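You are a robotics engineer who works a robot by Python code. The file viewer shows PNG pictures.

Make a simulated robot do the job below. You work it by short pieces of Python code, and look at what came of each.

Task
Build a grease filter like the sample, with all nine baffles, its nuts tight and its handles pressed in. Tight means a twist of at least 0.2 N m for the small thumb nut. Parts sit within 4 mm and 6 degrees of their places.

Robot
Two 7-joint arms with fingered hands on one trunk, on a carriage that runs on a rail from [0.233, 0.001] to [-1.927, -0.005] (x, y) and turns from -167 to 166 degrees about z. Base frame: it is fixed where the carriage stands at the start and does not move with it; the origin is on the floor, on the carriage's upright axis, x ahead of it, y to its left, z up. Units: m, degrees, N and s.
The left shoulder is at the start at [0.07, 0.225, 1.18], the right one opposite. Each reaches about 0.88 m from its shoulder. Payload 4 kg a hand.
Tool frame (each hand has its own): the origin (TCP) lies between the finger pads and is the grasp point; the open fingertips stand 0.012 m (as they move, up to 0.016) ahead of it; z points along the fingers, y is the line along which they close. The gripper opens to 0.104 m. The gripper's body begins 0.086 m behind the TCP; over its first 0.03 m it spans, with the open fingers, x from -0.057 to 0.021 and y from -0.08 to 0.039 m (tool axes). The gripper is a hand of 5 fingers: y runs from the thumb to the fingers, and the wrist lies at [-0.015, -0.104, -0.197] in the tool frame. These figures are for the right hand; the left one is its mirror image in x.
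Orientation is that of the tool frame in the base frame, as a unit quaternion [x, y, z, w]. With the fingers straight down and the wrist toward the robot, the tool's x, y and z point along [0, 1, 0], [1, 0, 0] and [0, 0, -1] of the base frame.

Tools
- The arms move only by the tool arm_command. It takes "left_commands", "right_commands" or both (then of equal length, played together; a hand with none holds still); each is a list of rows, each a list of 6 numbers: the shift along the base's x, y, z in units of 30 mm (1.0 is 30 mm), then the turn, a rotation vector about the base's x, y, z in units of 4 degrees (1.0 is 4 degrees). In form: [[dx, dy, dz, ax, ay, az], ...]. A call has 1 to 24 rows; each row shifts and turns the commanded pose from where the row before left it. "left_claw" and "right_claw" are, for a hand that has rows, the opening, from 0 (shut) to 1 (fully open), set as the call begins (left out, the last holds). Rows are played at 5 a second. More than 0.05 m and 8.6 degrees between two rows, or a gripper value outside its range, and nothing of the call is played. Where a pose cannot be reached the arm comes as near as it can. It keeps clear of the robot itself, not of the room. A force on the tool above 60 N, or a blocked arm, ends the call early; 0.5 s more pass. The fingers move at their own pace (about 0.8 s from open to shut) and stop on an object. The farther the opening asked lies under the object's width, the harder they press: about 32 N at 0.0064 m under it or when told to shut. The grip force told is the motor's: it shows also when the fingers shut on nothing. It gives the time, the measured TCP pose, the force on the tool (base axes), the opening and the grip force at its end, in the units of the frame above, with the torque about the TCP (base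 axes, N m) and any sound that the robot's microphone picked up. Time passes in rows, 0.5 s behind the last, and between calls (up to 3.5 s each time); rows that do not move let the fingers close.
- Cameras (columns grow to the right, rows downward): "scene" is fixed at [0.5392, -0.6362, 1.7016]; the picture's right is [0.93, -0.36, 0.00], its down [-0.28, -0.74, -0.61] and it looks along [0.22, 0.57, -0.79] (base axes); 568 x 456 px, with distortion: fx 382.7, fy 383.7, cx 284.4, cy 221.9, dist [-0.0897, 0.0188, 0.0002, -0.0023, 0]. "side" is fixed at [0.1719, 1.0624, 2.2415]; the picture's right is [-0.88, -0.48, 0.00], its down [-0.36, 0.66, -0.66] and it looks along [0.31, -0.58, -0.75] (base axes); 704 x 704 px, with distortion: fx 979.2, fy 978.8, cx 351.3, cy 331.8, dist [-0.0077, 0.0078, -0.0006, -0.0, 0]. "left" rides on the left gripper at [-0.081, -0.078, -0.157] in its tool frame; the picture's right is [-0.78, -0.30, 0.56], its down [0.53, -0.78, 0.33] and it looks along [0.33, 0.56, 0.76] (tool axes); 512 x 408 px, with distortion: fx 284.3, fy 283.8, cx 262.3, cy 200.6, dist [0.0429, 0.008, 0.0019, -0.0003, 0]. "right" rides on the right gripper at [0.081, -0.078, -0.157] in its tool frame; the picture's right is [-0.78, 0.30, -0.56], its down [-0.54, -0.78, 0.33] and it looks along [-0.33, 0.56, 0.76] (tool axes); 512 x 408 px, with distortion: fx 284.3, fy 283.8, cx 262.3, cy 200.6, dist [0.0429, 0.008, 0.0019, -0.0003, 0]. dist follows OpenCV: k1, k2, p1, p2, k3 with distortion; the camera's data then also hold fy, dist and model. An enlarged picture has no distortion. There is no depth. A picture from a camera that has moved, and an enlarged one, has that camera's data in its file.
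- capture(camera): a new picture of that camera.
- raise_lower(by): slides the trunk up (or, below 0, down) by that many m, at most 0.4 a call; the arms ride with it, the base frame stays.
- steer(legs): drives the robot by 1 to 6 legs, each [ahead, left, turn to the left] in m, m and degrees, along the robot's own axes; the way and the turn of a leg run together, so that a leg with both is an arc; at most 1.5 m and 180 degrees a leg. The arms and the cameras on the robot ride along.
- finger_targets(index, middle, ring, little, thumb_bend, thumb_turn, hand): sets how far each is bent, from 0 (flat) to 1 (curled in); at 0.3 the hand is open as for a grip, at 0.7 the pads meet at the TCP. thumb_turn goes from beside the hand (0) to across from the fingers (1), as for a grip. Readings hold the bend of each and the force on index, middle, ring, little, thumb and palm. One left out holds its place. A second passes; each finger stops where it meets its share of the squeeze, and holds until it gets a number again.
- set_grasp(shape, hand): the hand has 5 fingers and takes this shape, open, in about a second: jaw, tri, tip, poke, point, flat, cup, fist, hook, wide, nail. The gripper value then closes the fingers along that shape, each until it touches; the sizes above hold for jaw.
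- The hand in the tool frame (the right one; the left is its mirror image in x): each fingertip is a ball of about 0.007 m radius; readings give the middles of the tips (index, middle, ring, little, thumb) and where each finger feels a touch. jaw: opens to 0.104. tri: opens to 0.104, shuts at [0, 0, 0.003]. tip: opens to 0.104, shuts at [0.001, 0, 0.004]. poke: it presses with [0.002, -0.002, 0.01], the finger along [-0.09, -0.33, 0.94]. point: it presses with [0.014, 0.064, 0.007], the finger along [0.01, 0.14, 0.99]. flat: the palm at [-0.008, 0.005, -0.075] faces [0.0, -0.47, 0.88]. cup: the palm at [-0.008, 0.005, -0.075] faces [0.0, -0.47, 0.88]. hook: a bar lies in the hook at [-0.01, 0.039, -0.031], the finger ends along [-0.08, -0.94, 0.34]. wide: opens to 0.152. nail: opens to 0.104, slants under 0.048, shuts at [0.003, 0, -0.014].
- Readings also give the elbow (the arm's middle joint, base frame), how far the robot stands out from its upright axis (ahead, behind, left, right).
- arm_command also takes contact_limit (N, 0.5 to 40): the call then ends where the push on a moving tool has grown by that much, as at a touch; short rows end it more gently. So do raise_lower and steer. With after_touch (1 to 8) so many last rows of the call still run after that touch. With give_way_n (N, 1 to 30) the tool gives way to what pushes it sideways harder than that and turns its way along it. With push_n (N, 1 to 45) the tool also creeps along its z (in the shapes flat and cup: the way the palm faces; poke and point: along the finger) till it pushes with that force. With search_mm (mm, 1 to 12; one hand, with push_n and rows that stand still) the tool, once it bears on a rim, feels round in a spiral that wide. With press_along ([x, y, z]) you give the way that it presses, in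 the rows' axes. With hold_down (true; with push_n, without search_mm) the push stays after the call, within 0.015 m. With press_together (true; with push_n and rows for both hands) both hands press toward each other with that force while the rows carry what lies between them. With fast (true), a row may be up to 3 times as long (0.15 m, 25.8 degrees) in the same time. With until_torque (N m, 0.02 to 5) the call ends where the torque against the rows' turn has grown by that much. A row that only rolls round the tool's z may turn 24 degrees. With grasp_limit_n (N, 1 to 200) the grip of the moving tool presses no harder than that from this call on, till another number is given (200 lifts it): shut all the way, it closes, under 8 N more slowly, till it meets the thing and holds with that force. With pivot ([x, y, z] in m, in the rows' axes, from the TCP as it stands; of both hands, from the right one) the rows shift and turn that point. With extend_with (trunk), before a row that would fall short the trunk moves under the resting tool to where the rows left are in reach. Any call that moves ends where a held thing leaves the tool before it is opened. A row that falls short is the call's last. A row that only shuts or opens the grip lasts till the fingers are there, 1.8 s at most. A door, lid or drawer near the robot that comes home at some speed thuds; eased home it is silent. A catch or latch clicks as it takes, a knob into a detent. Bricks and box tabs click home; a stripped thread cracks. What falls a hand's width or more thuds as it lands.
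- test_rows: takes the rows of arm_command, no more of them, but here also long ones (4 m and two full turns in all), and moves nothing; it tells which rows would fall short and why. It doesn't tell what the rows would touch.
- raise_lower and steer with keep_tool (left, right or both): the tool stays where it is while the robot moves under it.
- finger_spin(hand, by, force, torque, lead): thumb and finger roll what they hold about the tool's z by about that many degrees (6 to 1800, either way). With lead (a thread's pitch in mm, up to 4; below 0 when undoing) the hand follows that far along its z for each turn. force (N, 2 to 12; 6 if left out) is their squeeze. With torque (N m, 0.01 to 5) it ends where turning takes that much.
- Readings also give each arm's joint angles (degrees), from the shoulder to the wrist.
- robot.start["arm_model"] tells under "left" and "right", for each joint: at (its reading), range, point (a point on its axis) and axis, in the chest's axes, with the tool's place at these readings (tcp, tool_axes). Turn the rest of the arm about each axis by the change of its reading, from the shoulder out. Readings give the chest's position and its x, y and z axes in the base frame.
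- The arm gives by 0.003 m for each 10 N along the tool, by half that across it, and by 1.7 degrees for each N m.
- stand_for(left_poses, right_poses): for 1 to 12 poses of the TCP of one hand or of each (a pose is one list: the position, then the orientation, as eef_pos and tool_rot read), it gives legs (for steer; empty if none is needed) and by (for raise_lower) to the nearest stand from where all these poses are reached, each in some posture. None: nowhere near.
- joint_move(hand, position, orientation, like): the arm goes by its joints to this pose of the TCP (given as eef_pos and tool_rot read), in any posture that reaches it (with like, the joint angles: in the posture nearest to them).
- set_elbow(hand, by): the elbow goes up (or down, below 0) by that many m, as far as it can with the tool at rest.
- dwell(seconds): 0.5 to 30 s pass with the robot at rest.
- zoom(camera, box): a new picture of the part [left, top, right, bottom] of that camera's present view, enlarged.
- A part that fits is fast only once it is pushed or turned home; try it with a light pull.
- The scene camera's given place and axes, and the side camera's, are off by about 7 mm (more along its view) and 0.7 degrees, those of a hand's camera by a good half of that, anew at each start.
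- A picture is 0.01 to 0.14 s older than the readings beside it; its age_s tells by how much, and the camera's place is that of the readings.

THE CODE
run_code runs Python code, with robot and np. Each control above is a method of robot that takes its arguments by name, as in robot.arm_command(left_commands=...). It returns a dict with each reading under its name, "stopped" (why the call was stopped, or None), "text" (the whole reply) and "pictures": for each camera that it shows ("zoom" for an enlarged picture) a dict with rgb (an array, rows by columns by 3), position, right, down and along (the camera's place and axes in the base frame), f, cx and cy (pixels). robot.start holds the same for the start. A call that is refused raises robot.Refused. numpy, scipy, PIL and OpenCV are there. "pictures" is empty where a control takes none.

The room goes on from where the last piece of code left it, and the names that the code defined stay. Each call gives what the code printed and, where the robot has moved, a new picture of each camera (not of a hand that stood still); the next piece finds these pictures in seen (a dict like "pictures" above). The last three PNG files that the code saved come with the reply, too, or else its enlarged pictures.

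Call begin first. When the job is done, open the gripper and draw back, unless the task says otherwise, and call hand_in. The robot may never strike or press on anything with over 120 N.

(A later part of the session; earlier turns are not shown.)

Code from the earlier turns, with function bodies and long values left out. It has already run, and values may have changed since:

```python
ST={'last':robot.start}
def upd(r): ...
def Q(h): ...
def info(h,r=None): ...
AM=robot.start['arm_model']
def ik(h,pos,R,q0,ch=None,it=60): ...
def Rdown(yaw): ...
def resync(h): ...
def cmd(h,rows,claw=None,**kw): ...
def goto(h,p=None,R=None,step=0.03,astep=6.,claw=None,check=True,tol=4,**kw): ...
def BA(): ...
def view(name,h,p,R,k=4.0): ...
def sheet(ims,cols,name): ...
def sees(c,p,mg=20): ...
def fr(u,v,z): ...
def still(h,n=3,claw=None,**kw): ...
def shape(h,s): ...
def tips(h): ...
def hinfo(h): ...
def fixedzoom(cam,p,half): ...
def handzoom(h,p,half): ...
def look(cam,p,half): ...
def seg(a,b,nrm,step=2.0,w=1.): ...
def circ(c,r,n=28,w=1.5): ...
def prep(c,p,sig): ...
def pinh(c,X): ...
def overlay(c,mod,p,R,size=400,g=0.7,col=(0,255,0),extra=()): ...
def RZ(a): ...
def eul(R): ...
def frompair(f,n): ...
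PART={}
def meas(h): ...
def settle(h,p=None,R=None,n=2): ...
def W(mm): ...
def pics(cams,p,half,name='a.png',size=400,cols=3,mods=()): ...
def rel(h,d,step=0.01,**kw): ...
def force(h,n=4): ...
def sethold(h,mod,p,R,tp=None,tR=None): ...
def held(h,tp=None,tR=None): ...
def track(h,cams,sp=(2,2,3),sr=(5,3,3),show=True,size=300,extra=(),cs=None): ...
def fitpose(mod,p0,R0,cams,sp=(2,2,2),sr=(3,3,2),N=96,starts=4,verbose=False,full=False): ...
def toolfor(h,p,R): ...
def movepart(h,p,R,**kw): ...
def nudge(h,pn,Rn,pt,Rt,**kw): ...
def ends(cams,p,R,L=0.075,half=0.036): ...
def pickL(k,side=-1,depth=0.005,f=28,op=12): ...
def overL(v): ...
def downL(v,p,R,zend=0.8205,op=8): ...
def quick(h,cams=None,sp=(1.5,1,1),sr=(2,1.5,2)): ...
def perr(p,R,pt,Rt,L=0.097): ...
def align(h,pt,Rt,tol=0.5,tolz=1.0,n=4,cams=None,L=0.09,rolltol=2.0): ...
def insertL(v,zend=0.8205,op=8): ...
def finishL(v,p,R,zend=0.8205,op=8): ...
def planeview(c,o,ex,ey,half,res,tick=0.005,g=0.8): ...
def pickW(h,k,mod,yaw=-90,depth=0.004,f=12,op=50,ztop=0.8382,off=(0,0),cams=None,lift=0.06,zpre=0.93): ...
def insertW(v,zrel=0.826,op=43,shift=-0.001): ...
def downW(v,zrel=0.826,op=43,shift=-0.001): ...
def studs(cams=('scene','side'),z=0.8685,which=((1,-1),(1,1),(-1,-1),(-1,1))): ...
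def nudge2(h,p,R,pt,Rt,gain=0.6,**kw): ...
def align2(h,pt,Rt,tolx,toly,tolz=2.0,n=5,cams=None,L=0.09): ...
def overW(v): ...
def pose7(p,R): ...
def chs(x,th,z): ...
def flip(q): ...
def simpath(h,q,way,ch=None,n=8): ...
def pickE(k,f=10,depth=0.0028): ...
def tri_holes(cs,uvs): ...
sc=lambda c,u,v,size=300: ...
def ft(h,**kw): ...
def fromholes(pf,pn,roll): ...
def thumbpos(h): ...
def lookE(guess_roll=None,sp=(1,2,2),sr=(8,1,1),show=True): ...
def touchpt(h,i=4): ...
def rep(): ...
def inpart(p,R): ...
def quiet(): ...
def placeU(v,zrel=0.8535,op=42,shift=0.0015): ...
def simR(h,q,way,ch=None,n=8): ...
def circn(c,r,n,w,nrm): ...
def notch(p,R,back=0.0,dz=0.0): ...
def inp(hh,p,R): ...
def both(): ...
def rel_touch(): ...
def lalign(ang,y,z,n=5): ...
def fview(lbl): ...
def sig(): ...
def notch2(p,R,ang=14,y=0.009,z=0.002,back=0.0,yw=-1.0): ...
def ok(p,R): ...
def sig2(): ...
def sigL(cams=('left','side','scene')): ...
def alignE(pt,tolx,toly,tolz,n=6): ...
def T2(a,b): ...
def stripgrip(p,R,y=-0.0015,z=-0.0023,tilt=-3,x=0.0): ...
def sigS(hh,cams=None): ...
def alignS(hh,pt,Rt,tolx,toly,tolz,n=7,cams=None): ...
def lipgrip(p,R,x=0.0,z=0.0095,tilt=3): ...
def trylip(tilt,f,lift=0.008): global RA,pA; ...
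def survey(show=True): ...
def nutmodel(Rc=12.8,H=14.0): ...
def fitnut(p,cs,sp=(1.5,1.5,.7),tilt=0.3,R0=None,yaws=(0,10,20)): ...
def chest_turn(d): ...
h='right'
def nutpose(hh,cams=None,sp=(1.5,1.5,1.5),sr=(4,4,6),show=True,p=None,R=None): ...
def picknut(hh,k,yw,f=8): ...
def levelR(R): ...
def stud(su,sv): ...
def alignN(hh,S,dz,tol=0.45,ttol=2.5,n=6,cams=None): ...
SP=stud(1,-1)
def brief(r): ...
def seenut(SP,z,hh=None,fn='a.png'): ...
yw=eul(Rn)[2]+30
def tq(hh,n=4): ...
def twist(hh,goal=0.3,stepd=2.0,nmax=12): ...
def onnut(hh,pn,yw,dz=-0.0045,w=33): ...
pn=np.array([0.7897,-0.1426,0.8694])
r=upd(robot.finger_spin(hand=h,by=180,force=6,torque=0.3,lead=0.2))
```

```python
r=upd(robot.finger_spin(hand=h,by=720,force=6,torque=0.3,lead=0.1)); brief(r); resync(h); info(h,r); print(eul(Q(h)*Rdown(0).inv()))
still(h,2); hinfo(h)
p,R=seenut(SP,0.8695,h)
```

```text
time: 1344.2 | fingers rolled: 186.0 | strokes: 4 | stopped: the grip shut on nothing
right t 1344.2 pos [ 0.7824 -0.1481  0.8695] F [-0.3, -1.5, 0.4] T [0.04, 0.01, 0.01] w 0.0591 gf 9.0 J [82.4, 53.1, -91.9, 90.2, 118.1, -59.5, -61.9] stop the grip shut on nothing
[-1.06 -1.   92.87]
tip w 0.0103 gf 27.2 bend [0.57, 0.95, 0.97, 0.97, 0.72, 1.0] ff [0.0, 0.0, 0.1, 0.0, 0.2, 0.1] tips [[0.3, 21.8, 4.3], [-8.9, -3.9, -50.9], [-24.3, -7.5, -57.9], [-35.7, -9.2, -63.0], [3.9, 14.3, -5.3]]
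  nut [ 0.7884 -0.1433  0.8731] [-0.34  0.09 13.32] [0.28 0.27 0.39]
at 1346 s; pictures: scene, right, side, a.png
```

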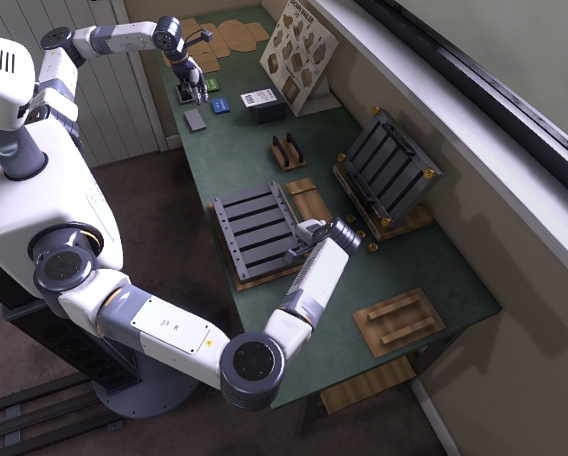

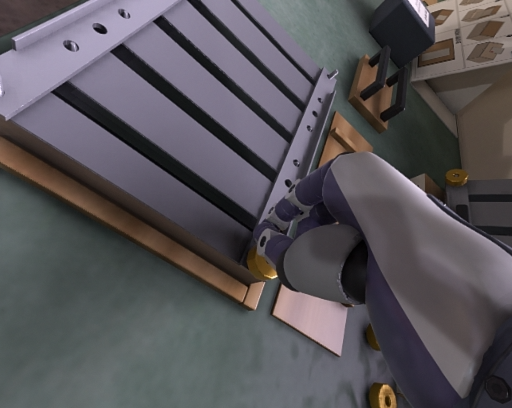

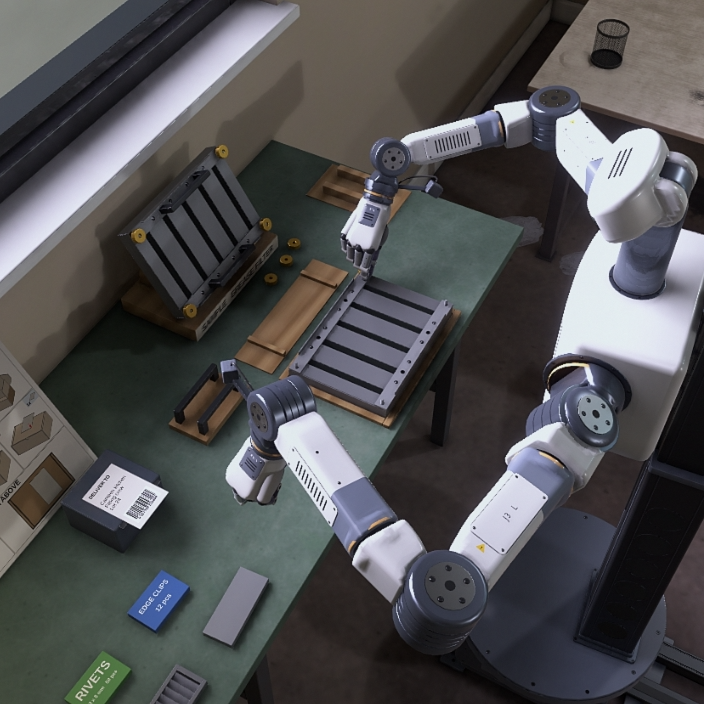

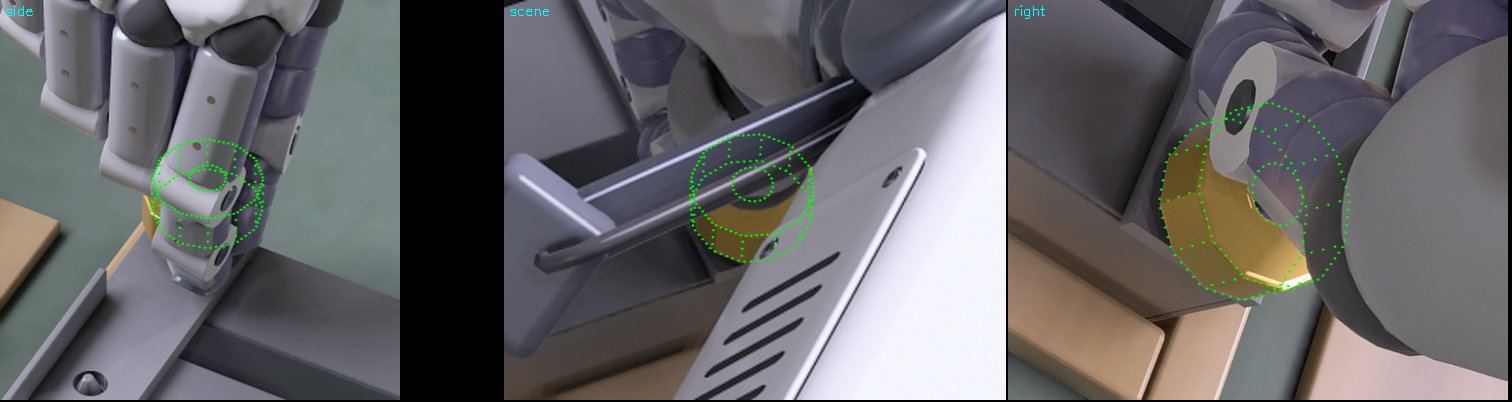

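```python
resync(h); rel(h,[0,0,0.04],0.008,contact_limit=8); still(h,4,W(36)); resync(h)
goto(h,SP+[0,0,0.045],Rdown(10),step=0.01,astep=7); still(h,2)
p,R=seenut(SP,0.8695,h); studs()
```

```text
STOPPED stopped in row 3 (right hand): the held thing left the tool; the commanded pose is now the measured one
  nut [ 0.7901 -0.1419  0.8692] [-0.13  0.96 13.97] [0.71 0.71 0.73]
(1, -1)  sc(0.3,0.7|1.3) si(0.2,1.1|1.4)
(1, 1)  sc(-0.6,0.5|0.7) si(-0.6,0.9|0.6)
(-1, -1)  sc(0.6,0.1|0.6) si(0.4,0.5|0.8)
(-1, 1)  sc(-0.3,-0.2|0.7) si(-0.4,0.3|0.7)
at 1352 s; pictures: scene, right, side, a.png
```

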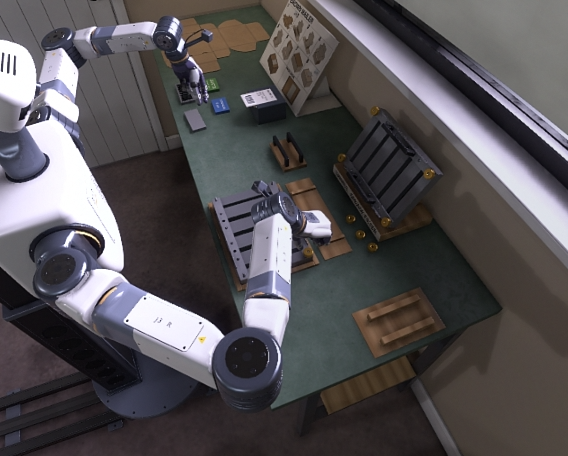

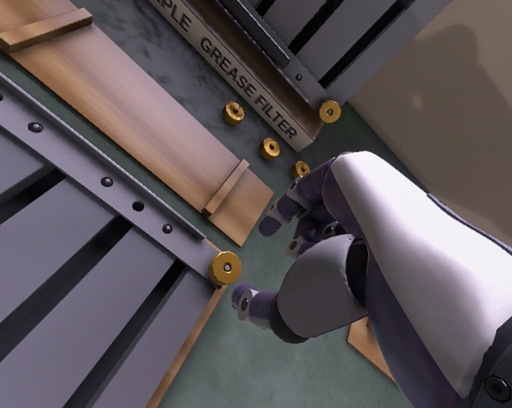

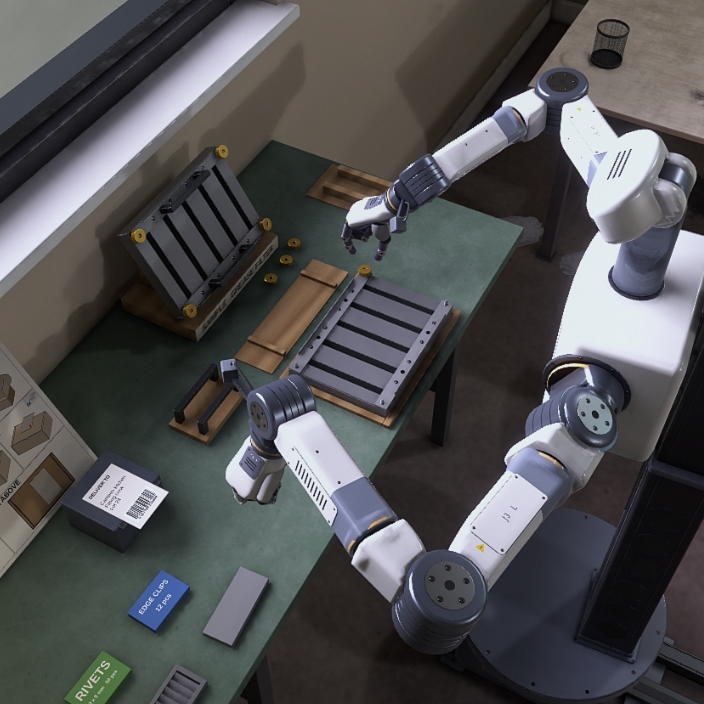

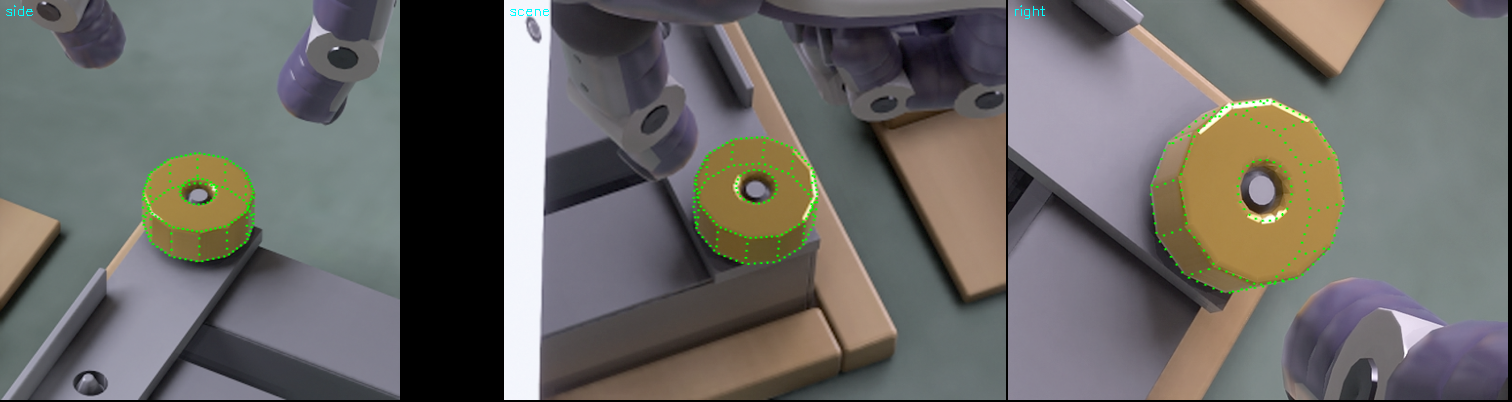

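```python
pn=p.copy(); pn[2]=0.8693; yw=eul(R)[2]
shape(h,'tri'); still(h,4,W(34)); resync(h); hinfo(h)
onnut(h,pn,yw,w=34)
print(tq(h))
still(h,7,0.0,grasp_limit_n=10); inp(h,pn,RZ(yw)); print(tq(h)); hinfo(h)
still(h,3,0.0,grasp_limit_n=18); inp(h,pn,RZ(yw)); print(tq(h)); hinfo(h)
p,R=seenut(SP,0.8695,h)
```

```text
tri w 0.0334 gf 0.0 bend [0.57, 0.57, 0.95, 0.97, 0.58, 1.0] ff [0.0, 0.0, 0.0, 0.0, 0.0, 0.0] tips [[8.0, 24.7, 3.8], [-8.0, 25.2, 2.5], [-24.3, -7.4, -54.7], [-37.0, -7.7, -62.2], [-0.5, -24.9, 2.8]]
right tips in part [[24.2, 9.0, -6.4], [25.8, -7.7, -5.4], [-24.3, -0.2, -5.4]] touch [None, None, None] ff [0.1, 0.1, 0.1, 0.1, 0.0, 0.0]
(array([ 0.015,  0.005, -0.012]), array([-0. , -0.2, -0. ]))
right tips in part [[15.8, 9.0, -5.9], [15.6, -8.3, -7.2], [-18.8, -0.5, -5.8]] touch [[11.1, 8.4, -7.5], [10.3, -6.8, -6.2], [-11.9, 0.8, -5.6]] ff [3.9, 2.3, 0.0, 0.1, 7.6, 0.1]
(array([-0.025,  0.012, -0.008]), array([-1. , -0.7,  0.1]))
tri w 0.0179 gf 7.4 bend [0.63, 0.64, 1.0, 1.0, 0.62, 1.0] ff [3.8, 2.4, 0.0, 0.1, 7.4, 0.0] tips [[8.8, 15.5, 3.1], [-8.5, 15.2, 4.4], [-25.1, -5.0, -65.0], [-36.7, -5.2, -71.3], [-0.6, -19.2, 3.2]]
right tips in part [[15.9, 8.8, -6.0], [15.4, -9.3, -5.6], [-17.5, -1.0, -5.9]] touch [[11.2, 8.2, -7.7], [10.0, -7.5, -5.9], [-12.5, 1.1, -5.3]] ff [7.0, 5.2, 0.0, 0.1, 12.7, 0.1]
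(array([ 0.005, -0.017,  0.002]), array([-1. , -0.6, -0.4]))
tri w 0.0176 gf 12.9 bend [0.63, 0.65, 1.0, 1.0, 0.62, 1.0] ff [7.0, 5.1, 0.1, 0.0, 12.7, 0.0] tips [[8.8, 15.5, 3.1], [-9.3, 15.0, 2.7], [-25.2, -4.3, -64.7], [-37.1, -4.5, -69.8], [-1.0, -17.9, 3.1]]
  nut [ 0.7901 -0.1416  0.8693] [ 0.28  1.15 16.26] [0.73 0.27 0.81]
at 1368 s; pictures: scene, right, side, a.png
```

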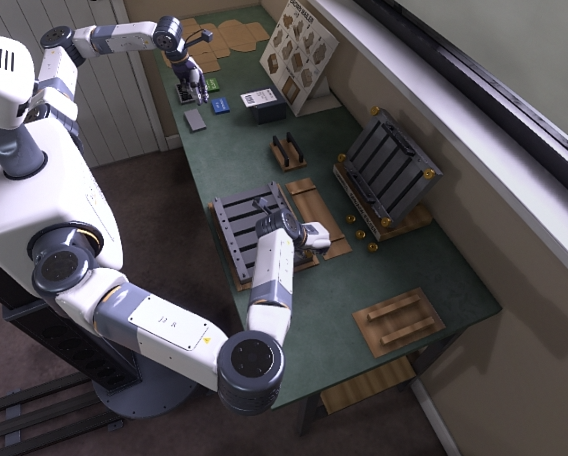

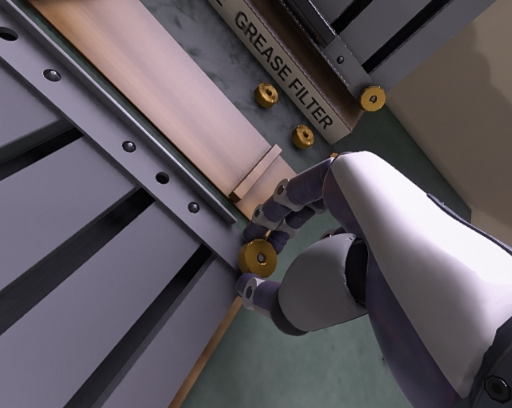

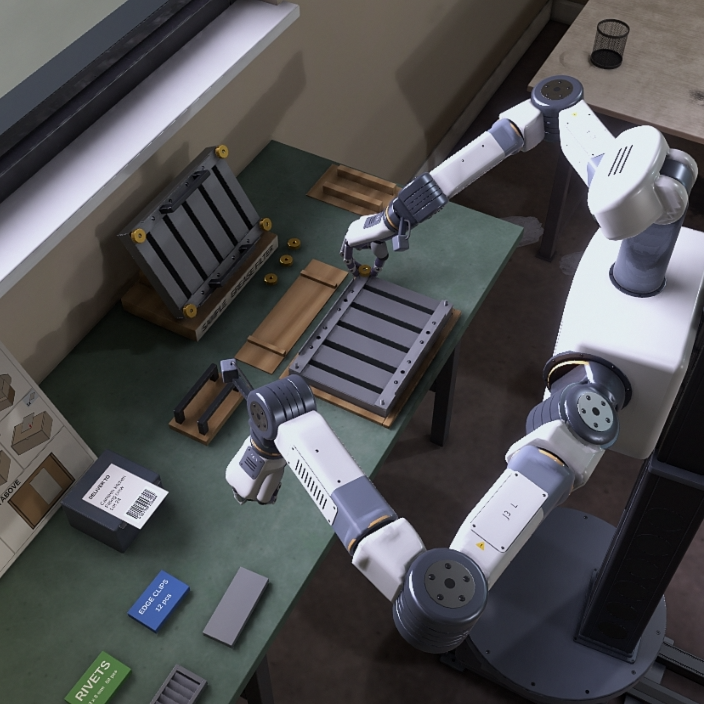

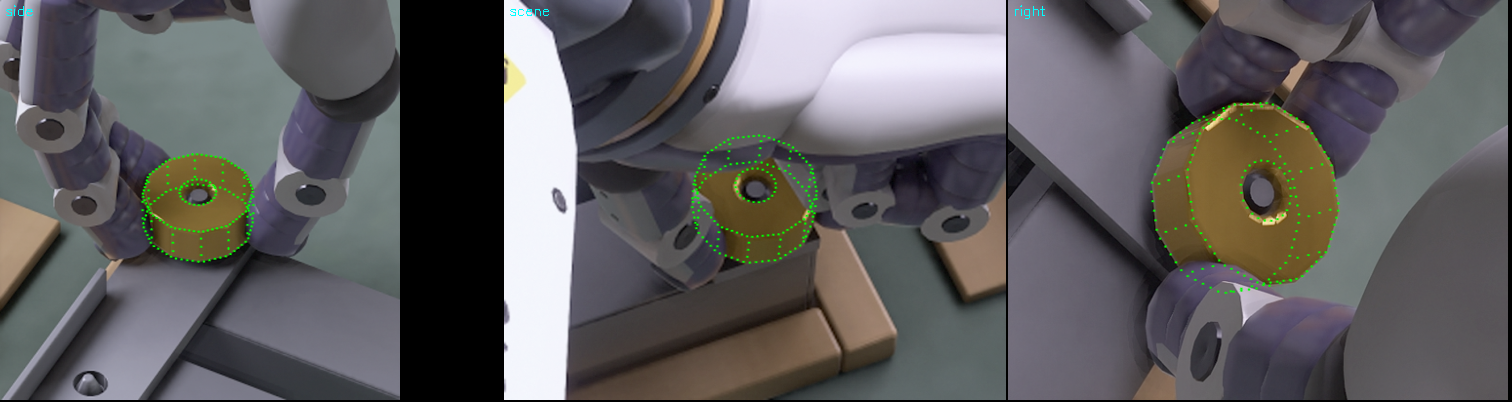

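```python
still(h,2,0.0,grasp_limit_n=30); print(tq(h,2)); hinfo(h)
def twist(hh,goal=0.3,stepd=2.0,nmax=12,fmax=8):
    out=[]
    for i in range(nmax):
        r=cmd(hh,[[0,0,0,0,0,-stepd/4]])
        T,F=tq(hh,2); tp_=tips(hh)*1000; ff=ST['last'][hh+'_finger forces']
        print(i,'T',T,'F',F,'tipx',tp_[[0,1,4],0].round(1),'tipz',tp_[[0,1,4],2].round(1),'ff',ff[0],ff[1],ff[4], [l for l in r['text'].split('\n') if 'sound' in l or 'hear' in l])
        out.append(T[2])
        if T[2]>=goal or np.linalg.norm(F)>fmax: break
    return out
o=twist(h,0.3,2.0,8)
print(tq(h,3)); inp(h,pn,RZ(yw))
p,R=seenut(SP,0.8695,h)
```

```text
(array([ 0.01 , -0.005, -0.03 ]), array([-0.6, -4.4,  0.2]))
tri w 0.0129 gf 29.7 bend [0.63, 0.69, 1.0, 1.0, 0.62, 1.0] ff [16.7, 12.6, 0.1, 0.1, 28.3, 0.0] tips [[10.4, 15.2, 3.9], [-10.1, 10.9, 1.7], [-24.8, -3.9, -66.4], [-37.6, -4.5, -71.5], [0.8, -16.8, 3.2]]
0 T [ 0.015 -0.045 -0.07 ] F [-0.2 -7.2 -0.1] tipx [11.8 -8.9 -1.5] tipz [4.  2.2 1.7] ff 16.2 8.3 26.0 []
1 T [-0.04  -0.005 -0.1  ] F [-2.  -7.6  0. ] tipx [11.6 -8.9 -1.5] tipz [4.4 2.2 1.7] ff 17.5 6.6 27.9 []
2 T [-0.03  -0.045  0.045] F [-1.6 -7.2  0.9] tipx [ 10.1 -10.3  -1.5] tipz [3.6 3.1 1.7] ff 20.3 7.9 29.8 []
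3 T [-0.04 -0.04  0.1 ] F [-1.1 -8.2 -0.4] tipx [ 11.5 -10.3  -1.5] tipz [3.9 3.1 1.7] ff 21.2 7.8 31.4 []
(array([-0.013, -0.033,  0.143]), array([-1.4, -9.3, -0.2]))
right tips in part [[16.4, 6.2, -7.1], [8.7, -14.8, -6.3], [-15.6, -1.9, -4.9]] touch [[12.7, 3.9, -6.8], [6.1, -10.1, -6.6], [-11.9, -1.8, -5.3]] ff [21.5, 7.1, 0.0, 0.1, 32.3, 0.0]
  nut [ 0.7891 -0.1398  0.8713] [ 0.65  1.   14.95] [0.68 0.1  0.66]
at 1377 s; pictures: scene, right, side, a.png
```

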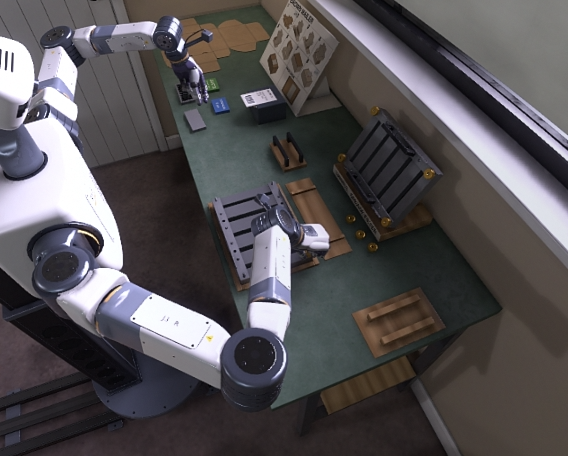

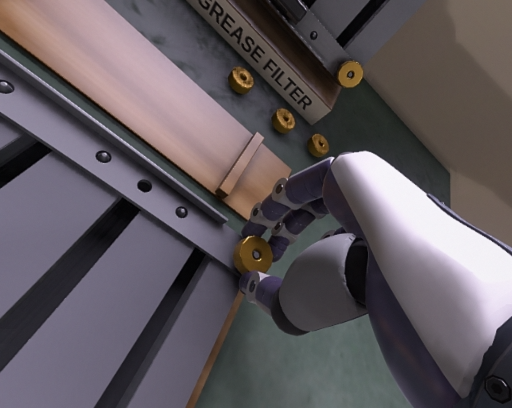

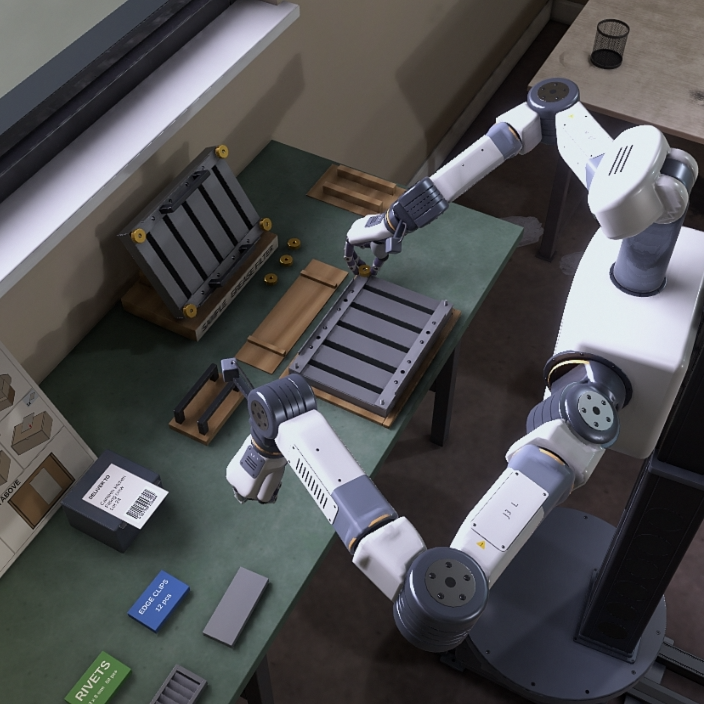

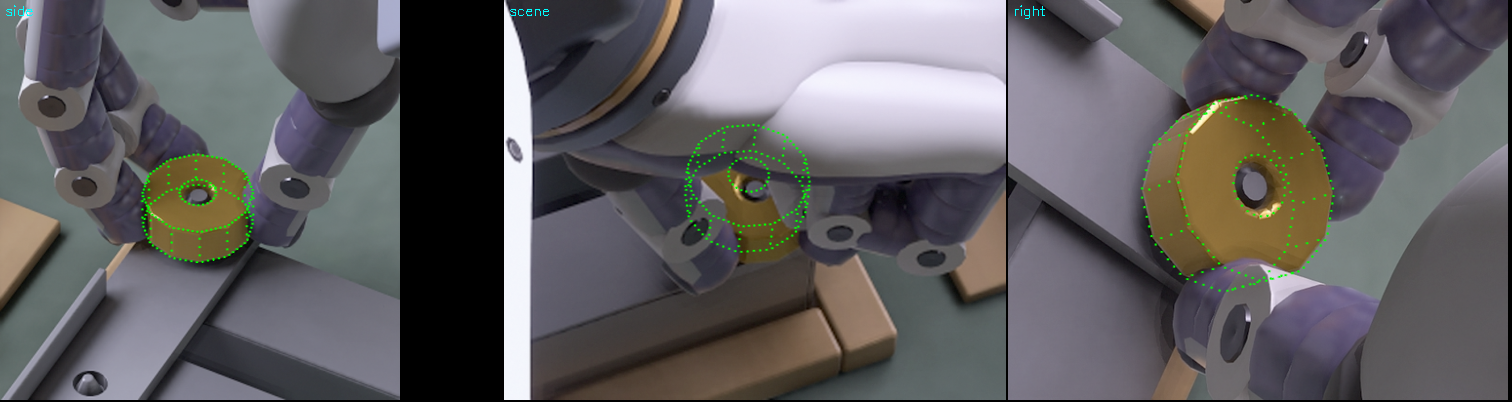

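```python
def twist(hh,goal=0.3,stepd=2.0,nmax=12,fmax=14,relief=0.08):
    out=[]; F=np.array(ST['last'][hh+'_wrist_force'])
    for i in range(nmax):
        d=np.clip(F*relief,-0.8,0.8)*[1,1,0.5]/30
        r=cmd(hh,[[d[0],d[1],d[2],0,0,-stepd/4]])
        T,F=tq(hh,2); tp_=tips(hh)*1000; ff=ST['last'][hh+'_finger forces']
        print(i,'Tz',T[2],'F',F,'tipx',tp_[[0,1,4],0].round(1),'y',tp_[[0,1,4],1].round(1),'z',tp_[[0,1,4],2].round(1),'ff',ff[0],ff[1],ff[4], [l for l in r['text'].split('\n') if 'sound' in l or 'hear' in l])
        out.append(T[2])
        if T[2]>=goal or np.linalg.norm(F)>fmax or tp_[0,1]-tp_[4,1]<24: break
    return out
o=twist(h,0.3,1.5,8)
print(tq(h,3)); inp(h,pn,RZ(yw))
sheet([look(k,SP,0.028)['rgb'] for k in ['side',h]],2,'a.png') if False else None
p,R=seenut(SP,0.8695,h)
```

```text
0 Tz 0.19 F [-2.  -7.1 -0.1] tipx [11.5 -8.7 -0.9] y [ 14.8  10.1 -15.8] z [3.9 3.5 1.6] ff 21.7 6.4 32.2 []
1 Tz 0.195 F [-2.  -6.  -0.2] tipx [11.5 -8.7 -0.9] y [ 14.8  10.1 -17. ] z [3.9 3.5 2.2] ff 22.3 6.3 31.5 []
2 Tz 0.205 F [-1.5 -3.4  0.2] tipx [11.5 -8.7 -0.9] y [ 14.8  10.1 -17. ] z [3.9 3.5 2.2] ff 22.9 6.0 31.1 []
3 Tz 0.2 F [-1.3 -5.1  0. ] tipx [11.5 -8.7 -0.9] y [ 14.8  10.1 -17. ] z [3.9 3.5 2.2] ff 22.9 6.7 31.6 []
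4 Tz 0.215 F [-1.8 -5.1  0.1] tipx [11.5 -8.7 -0.5] y [ 14.8  10.1 -14.7] z [3.9 3.5 2.1] ff 22.9 6.4 31.5 []
5 Tz 0.23 F [-1.3 -4.3 -0.2] tipx [11.5 -8.7 -0.5] y [ 14.8  10.1 -14.7] z [3.9 3.5 2.1] ff 23.1 6.5 31.3 []
6 Tz 0.225 F [-1.6 -4.   0.2] tipx [11.5 -8.7 -0.5] y [ 14.8  10.1 -14.7] z [3.9 3.5 2.1] ff 23.1 6.5 30.5 []
7 Tz 0.215 F [-2.3 -3.9 -0.2] tipx [11.5 -8.7 -0.5] y [ 14.8  10.1 -14.7] z [3.9 3.5 2.1] ff 23.0 6.5 31.2 []
(array([ 0.007, -0.067,  0.22 ]), array([-2.6, -4.3, -0.4]))
right tips in part [[16.9, 2.4, -7.0], [5.6, -15.0, -6.7], [-14.9, 1.1, -5.3]] touch [[13.7, 1.4, -7.2], [3.1, -11.3, -5.5], [-12.8, 1.1, -5.4]] ff [23.0, 6.3, 0.1, 0.1, 31.2, 0.0]
  nut [ 0.7893 -0.1393  0.8717] [1.04 0.82 9.21] [0.57 0.11 0.65]
at 1387 s; pictures: scene, right, side, a.png
```

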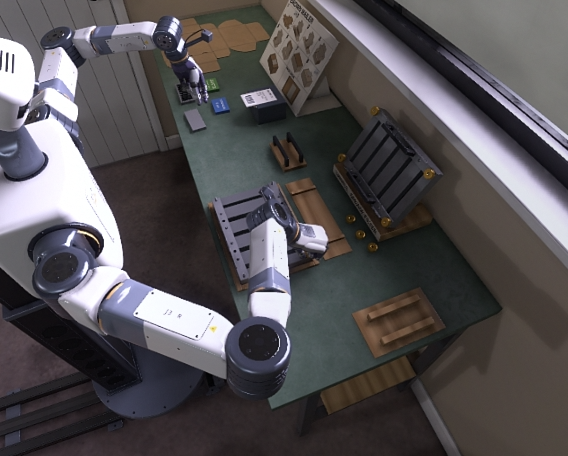

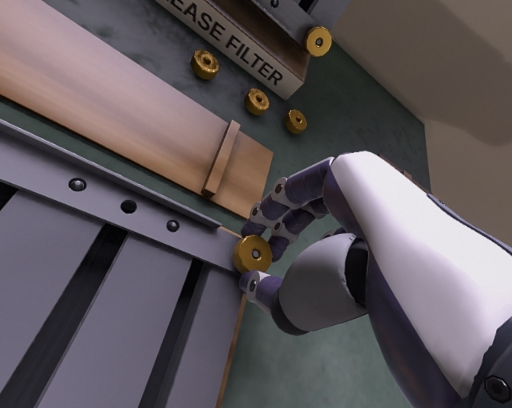

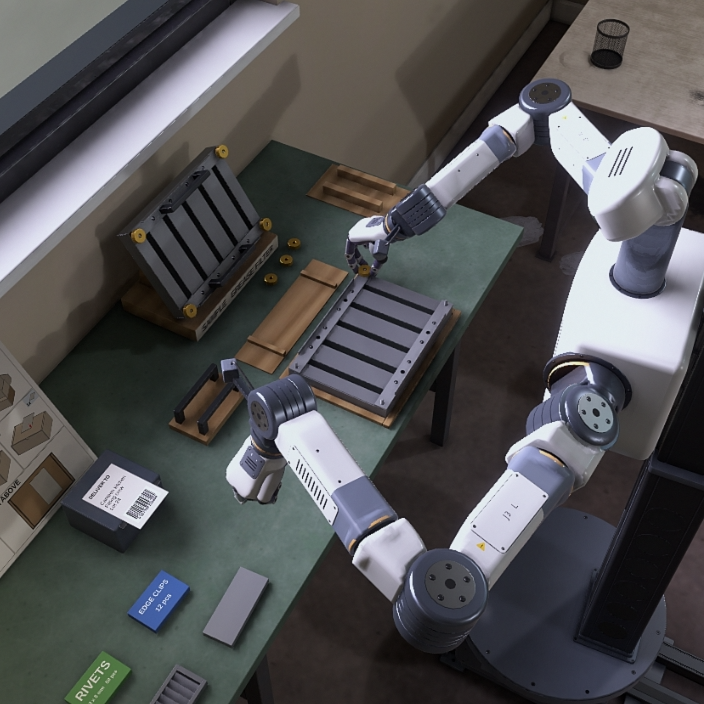

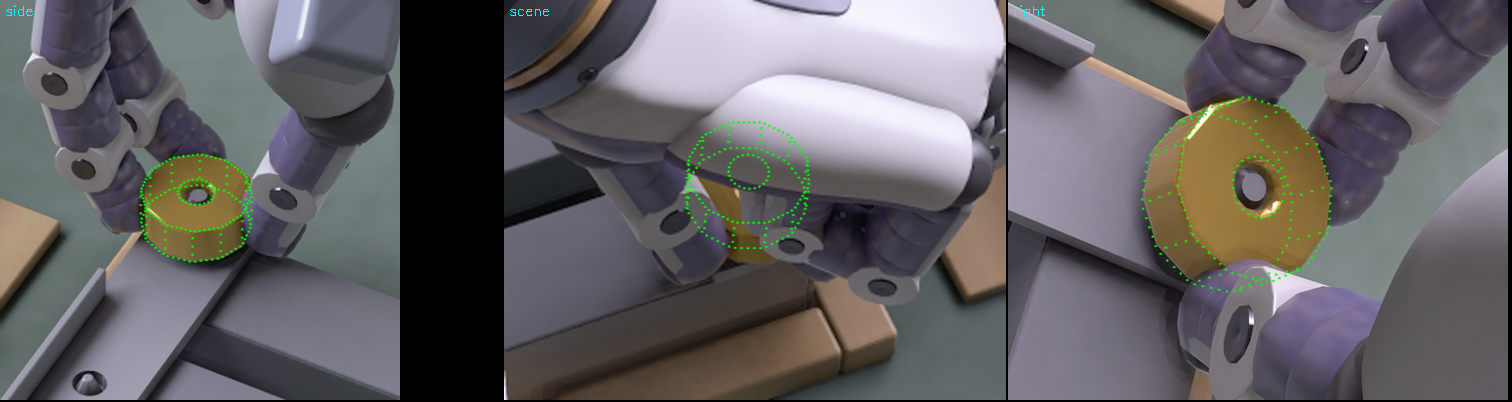

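```python
o=twist(h,0.31,3.0,12,relief=0.05)
print(tq(h,4)); inp(h,pn,RZ(yw)); print(eul(Q(h)*Rdown(0).inv()))
p,R=seenut(SP,0.8695,h)
```

```text
0 Tz 0.23 F [-2.4 -2.   0.8] tipx [11.5 -8.7 -0.5] y [ 14.8  10.1 -14.7] z [3.9 3.5 2.1] ff 23.6 5.8 30.3 []
1 Tz 0.235 F [-1.8 -2.   0. ] tipx [11.5 -8.7 -0.5] y [ 14.8  10.1 -14.7] z [3.9 3.5 2.1] ff 23.7 6.0 30.5 []
2 Tz 0.215 F [-1.9 -2.6  0. ] tipx [11.5 -9.2 -0.5] y [ 14.8  10.4 -14.7] z [3.9 2.2 2.1] ff 23.5 7.7 30.5 []
3 Tz 0.245 F [-2.  -2.6 -0.1] tipx [11.5 -9.2 -0.5] y [ 14.8  10.4 -14.7] z [3.9 2.2 2.1] ff 23.8 7.6 30.3 []
4 Tz 0.2 F [-3.1 -1.6  0.3] tipx [11.5 -9.2 -1.9] y [ 14.8  10.4 -16.4] z [3.9 2.2 2. ] ff 23.1 7.2 30.8 []
5 Tz 0.245 F [-3.6 -2.2  0.2] tipx [10.5 -9.2 -1.9] y [ 14.9  10.4 -16.4] z [3.4 2.2 2. ] ff 25.5 8.8 31.8 []
6 Tz 0.275 F [-2.8 -1.8 -0.2] tipx [10.5 -9.1 -2. ] y [ 14.9  10.4 -16. ] z [3.4 2.9 2.1] ff 25.8 7.5 31.0 []
7 Tz 0.28 F [-2.2 -0.3  0.1] tipx [10.5 -9.1 -1.4] y [ 14.9  10.4 -14.8] z [3.4 2.9 2.2] ff 25.6 6.4 31.4 []
8 Tz 0.28 F [-3.6 -0.2 -0.4] tipx [10.5 -9.1 -1.4] y [ 14.9  10.4 -14.8] z [3.4 2.9 2.2] ff 25.1 7.0 31.6 []
9 Tz 0.315 F [-3.  -0.   0.1] tipx [10.5 -9.1 -1.4] y [ 14.9  10.4 -14.8] z [3.4 2.9 2.2] ff 25.7 7.2 31.3 []
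(array([-0.018, -0.04 ,  0.31 ]), array([-2.8, -0.2,  0.3]))
right tips in part [[14.1, -7.3, -5.4], [-3.7, -16.6, -5.0], [-14.2, 7.6, -4.4]] touch [[10.3, -6.7, -6.0], [-3.4, -11.4, -5.3], [-11.1, 6.7, -4.1]] ff [25.6, 7.1, 0.0, 0.0, 31.4, 0.0]
[  0.2   -0.36 -35.59]
  nut [ 0.7904 -0.1422  0.8685] [0.07 0.89 9.59] [0.66 0.17 0.64]
at 1400 s; pictures: scene, right, side, a.png
```

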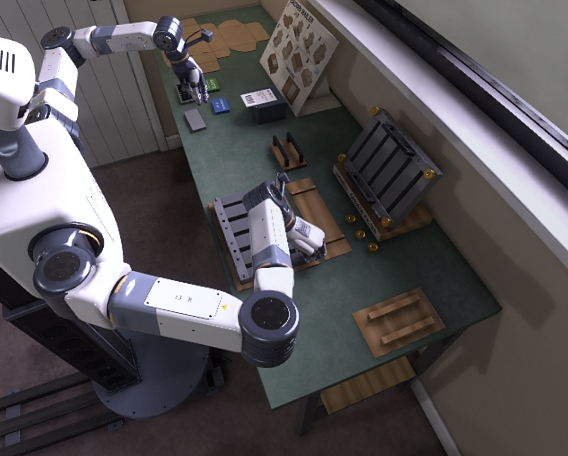

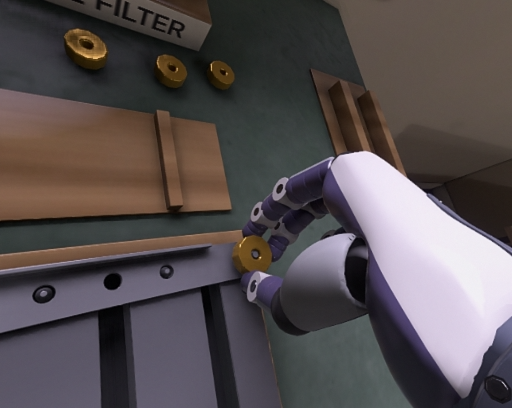

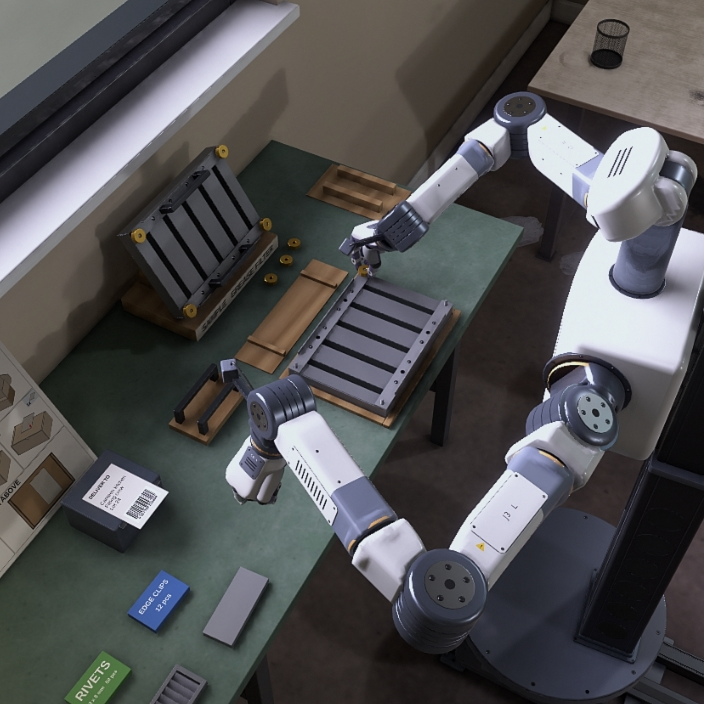

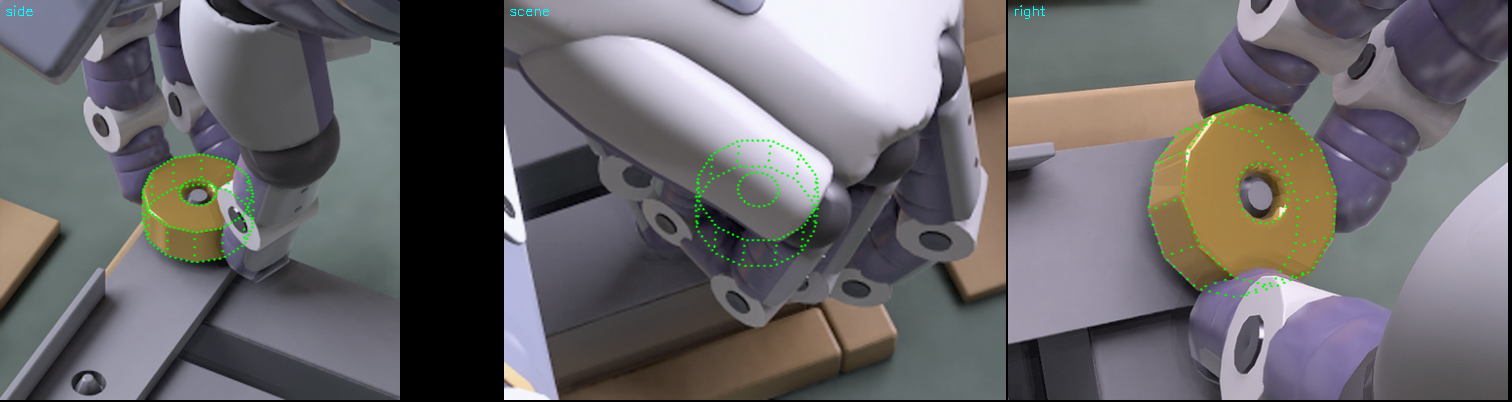

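```python
still(h,4,W(38)); resync(h); rel(h,[0,0,0.04],0.008,contact_limit=6); goto(h,SP+[0,0,0.06],Rdown(0),step=0.01,astep=7); still(h,2)
p,R=seenut(SP,0.8695,h); studs()
NUT={(1,-1):(p,R)}
for k in ['N0','N1','N2']:
    cs=[c for c in (look(cam,PART[k][0],0.028) for cam in ['side','scene',h]) if c is not None]
    pp,RR,q=fitnut(PART[k][0],cs); print(k,pp,eul(RR),q.round(2),'old',PART[k][0],eul(PART[k][1]))
```

```text
nut [ 0.7903 -0.1417  0.8691] [ 0.36  0.71 11.42] [0.68 0.74 0.74]
(1, -1)  sc(0.4,0.8|1.4) si(0.3,1.2|1.4)
(1, 1)  si(-0.6,1.0|0.6)
(-1, -1)  sc(0.6,0.1|0.6) si(0.4,0.5|0.8)
(-1, 1)  sc(-0.3,-0.2|0.7) si(-0.5,0.3|0.7)
N0 [ 0.9599 -0.0604  0.8342] [ 0.5  -0.77  8.25] [0.88 0.83 0.76] old [ 0.9599 -0.0604  0.8342] [0.   0.   8.46]
N1 [ 0.9602 -0.1206  0.8342] [ 0.3  -0.64  5.27] [0.85 0.85 0.85] old [ 0.9602 -0.1205  0.8342] [0.  0.  5.2]
N2 [ 0.9716 -0.171   0.8342] [-0.17 -0.51 22.1 ] [0.82 0.94 0.83] old [ 0.9716 -0.1711  0.8342] [ 0.    0.   22.23]
at 1405 s; pictures: scene, right, side, a.png
```

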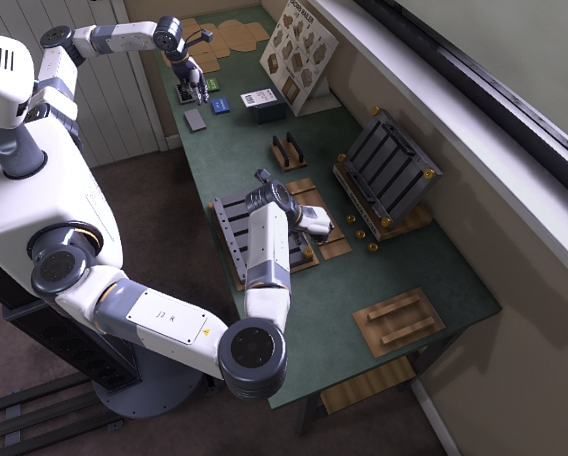

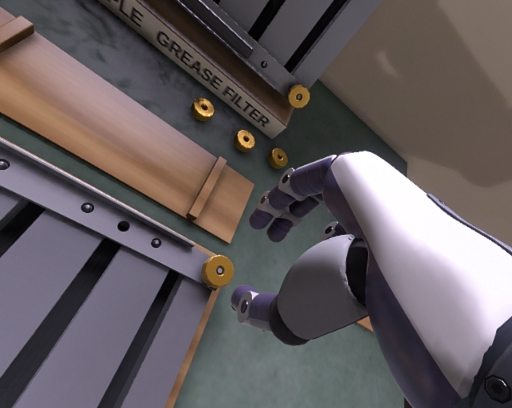

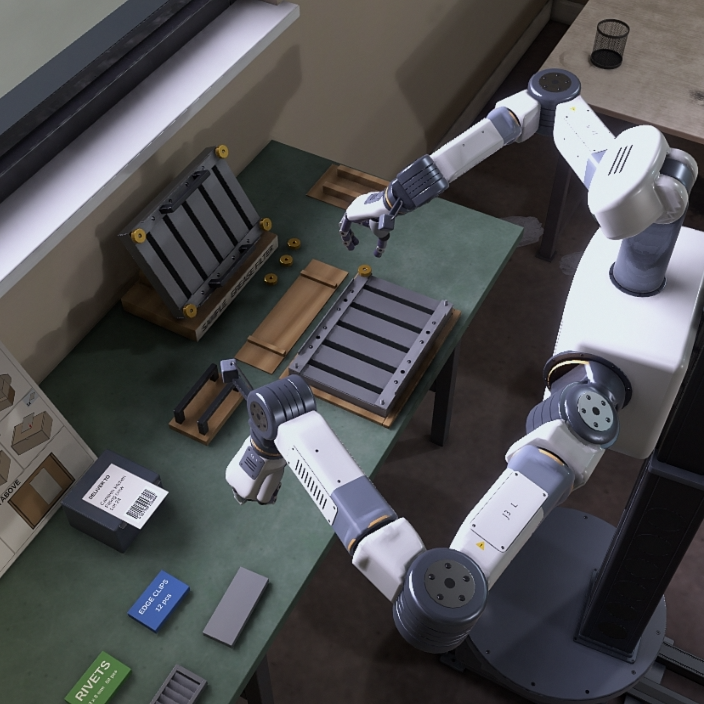

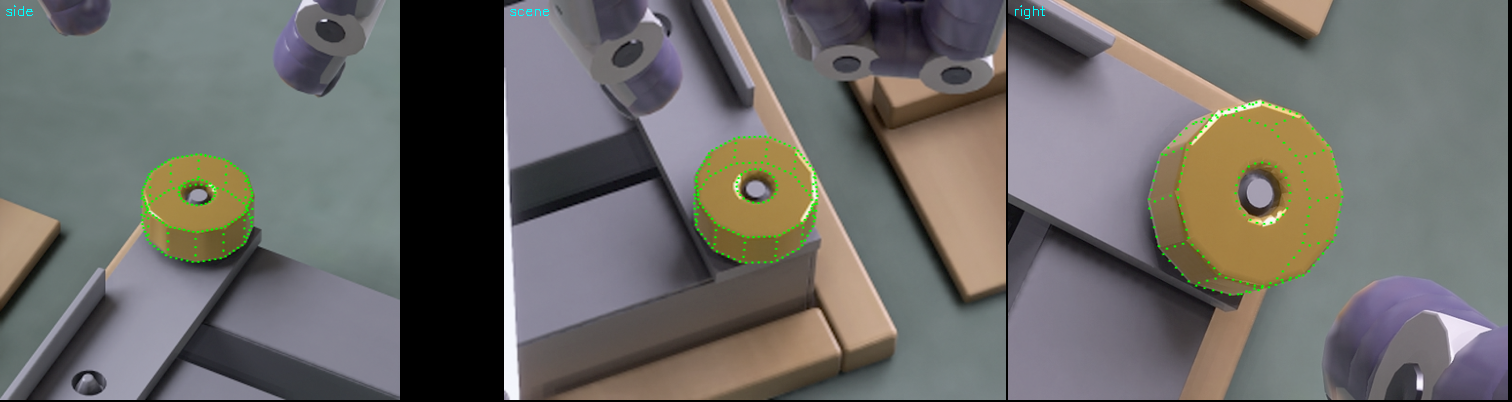

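```python
FC=np.array([0.70116,-0.0074]); FY=0.35; RF=RZ(FY)
q0=ST['last']['right_joint angles']
for su,sv in ((1,1),(-1,-1),(-1,1)):
    print((su,sv))
    for yw in (30,0,-30,-60):
        q,e=ik(h,stud(su,sv),Rdown(yw),q0,it=150); print('  ',yw,q.round(0),round(e*1000,1))
print(AM[h]['range'])
shape(h,'tip'); still(h,3,W(32)); resync(h)
k='N2'; yw=22.15-60; p,R=PART[k]; Rg=Rdown(yw); g=p+[0,0,-0.0038]-Rg.apply([0,0,0.0032])
goto(h,g+[-0.03,0,0.1],Rg,step=0.02); goto(h,g+[0,0,0.06],Rg,step=0.015); goto(h,g+[0,0,0.018],Rg,step=0.008,contact_limit=3); print(settle(h,n=2)); info(h); inp(h,p,RZ(yw))
```

```text
(1, 1)
   30 [ 74.  14. -83.  91.  45. -71.  56.] 0.0
   0 [ 81.   6. -93.  87.  45. -85.  90.] 0.0
   -30 [  88.   -4. -101.   76.   58.  -95.  117.] 0.0
   -60 [  89.  -14. -105.   57.   72. -104.  135.] 0.0
(-1, -1)
   30 [ 55.  70. -73. 144.  40. -67.  55.] 13.7
   0 [ 67.  58. -88. 144.  32. -93.  93.] 29.8
   -30 [  90.   42. -110.  143.   49. -106.  137.] 0.0
   -60 [ 100.   30. -117.  134.   73. -105.  169.] 0.0
(-1, 1)
   30 [ 81.  11. -97. 120.  41. -84.  88.] 0.0
   0 [  92.   -1. -106.  114.   54.  -95.  124.] 0.0
   -30 [  99.  -11. -110.  103.   75.  -99.  149.] 0.0
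   -60 [ 103.  -18. -114.   90.   96.  -99.  168.] 0.0
[[-66.0, 170.0], [-23.0, 147.0], [-147.0, 147.0], [2.0, 144.0], [-164.0, 164.0], [-115.0, 115.0], [-172.0, 172.0]]
(array([-0.0729, -0.7593, -0.0804]), array([0.1751, 0.2965, 0.0508]))
right t 1416.3 pos [ 0.9709 -0.1727  0.8513] F [-0.3, 0.0, -0.6] T [-0.03, -0.01, 0.02] w 0.0296 gf 0.0 J [83.6, 25.7, -95.8, 62.6, 51.5, -76.0, 88.4] stop None
right tips in part [[24.3, -1.0, 13.8], [-2.9, -9.4, 64.6], [-23.6, -0.2, 14.3]] touch [None, None, None] ff [0.0, 0.1, 0.1, 0.1, 0.1, 0.1]
at 1416 s; pictures: scene, right, side
```

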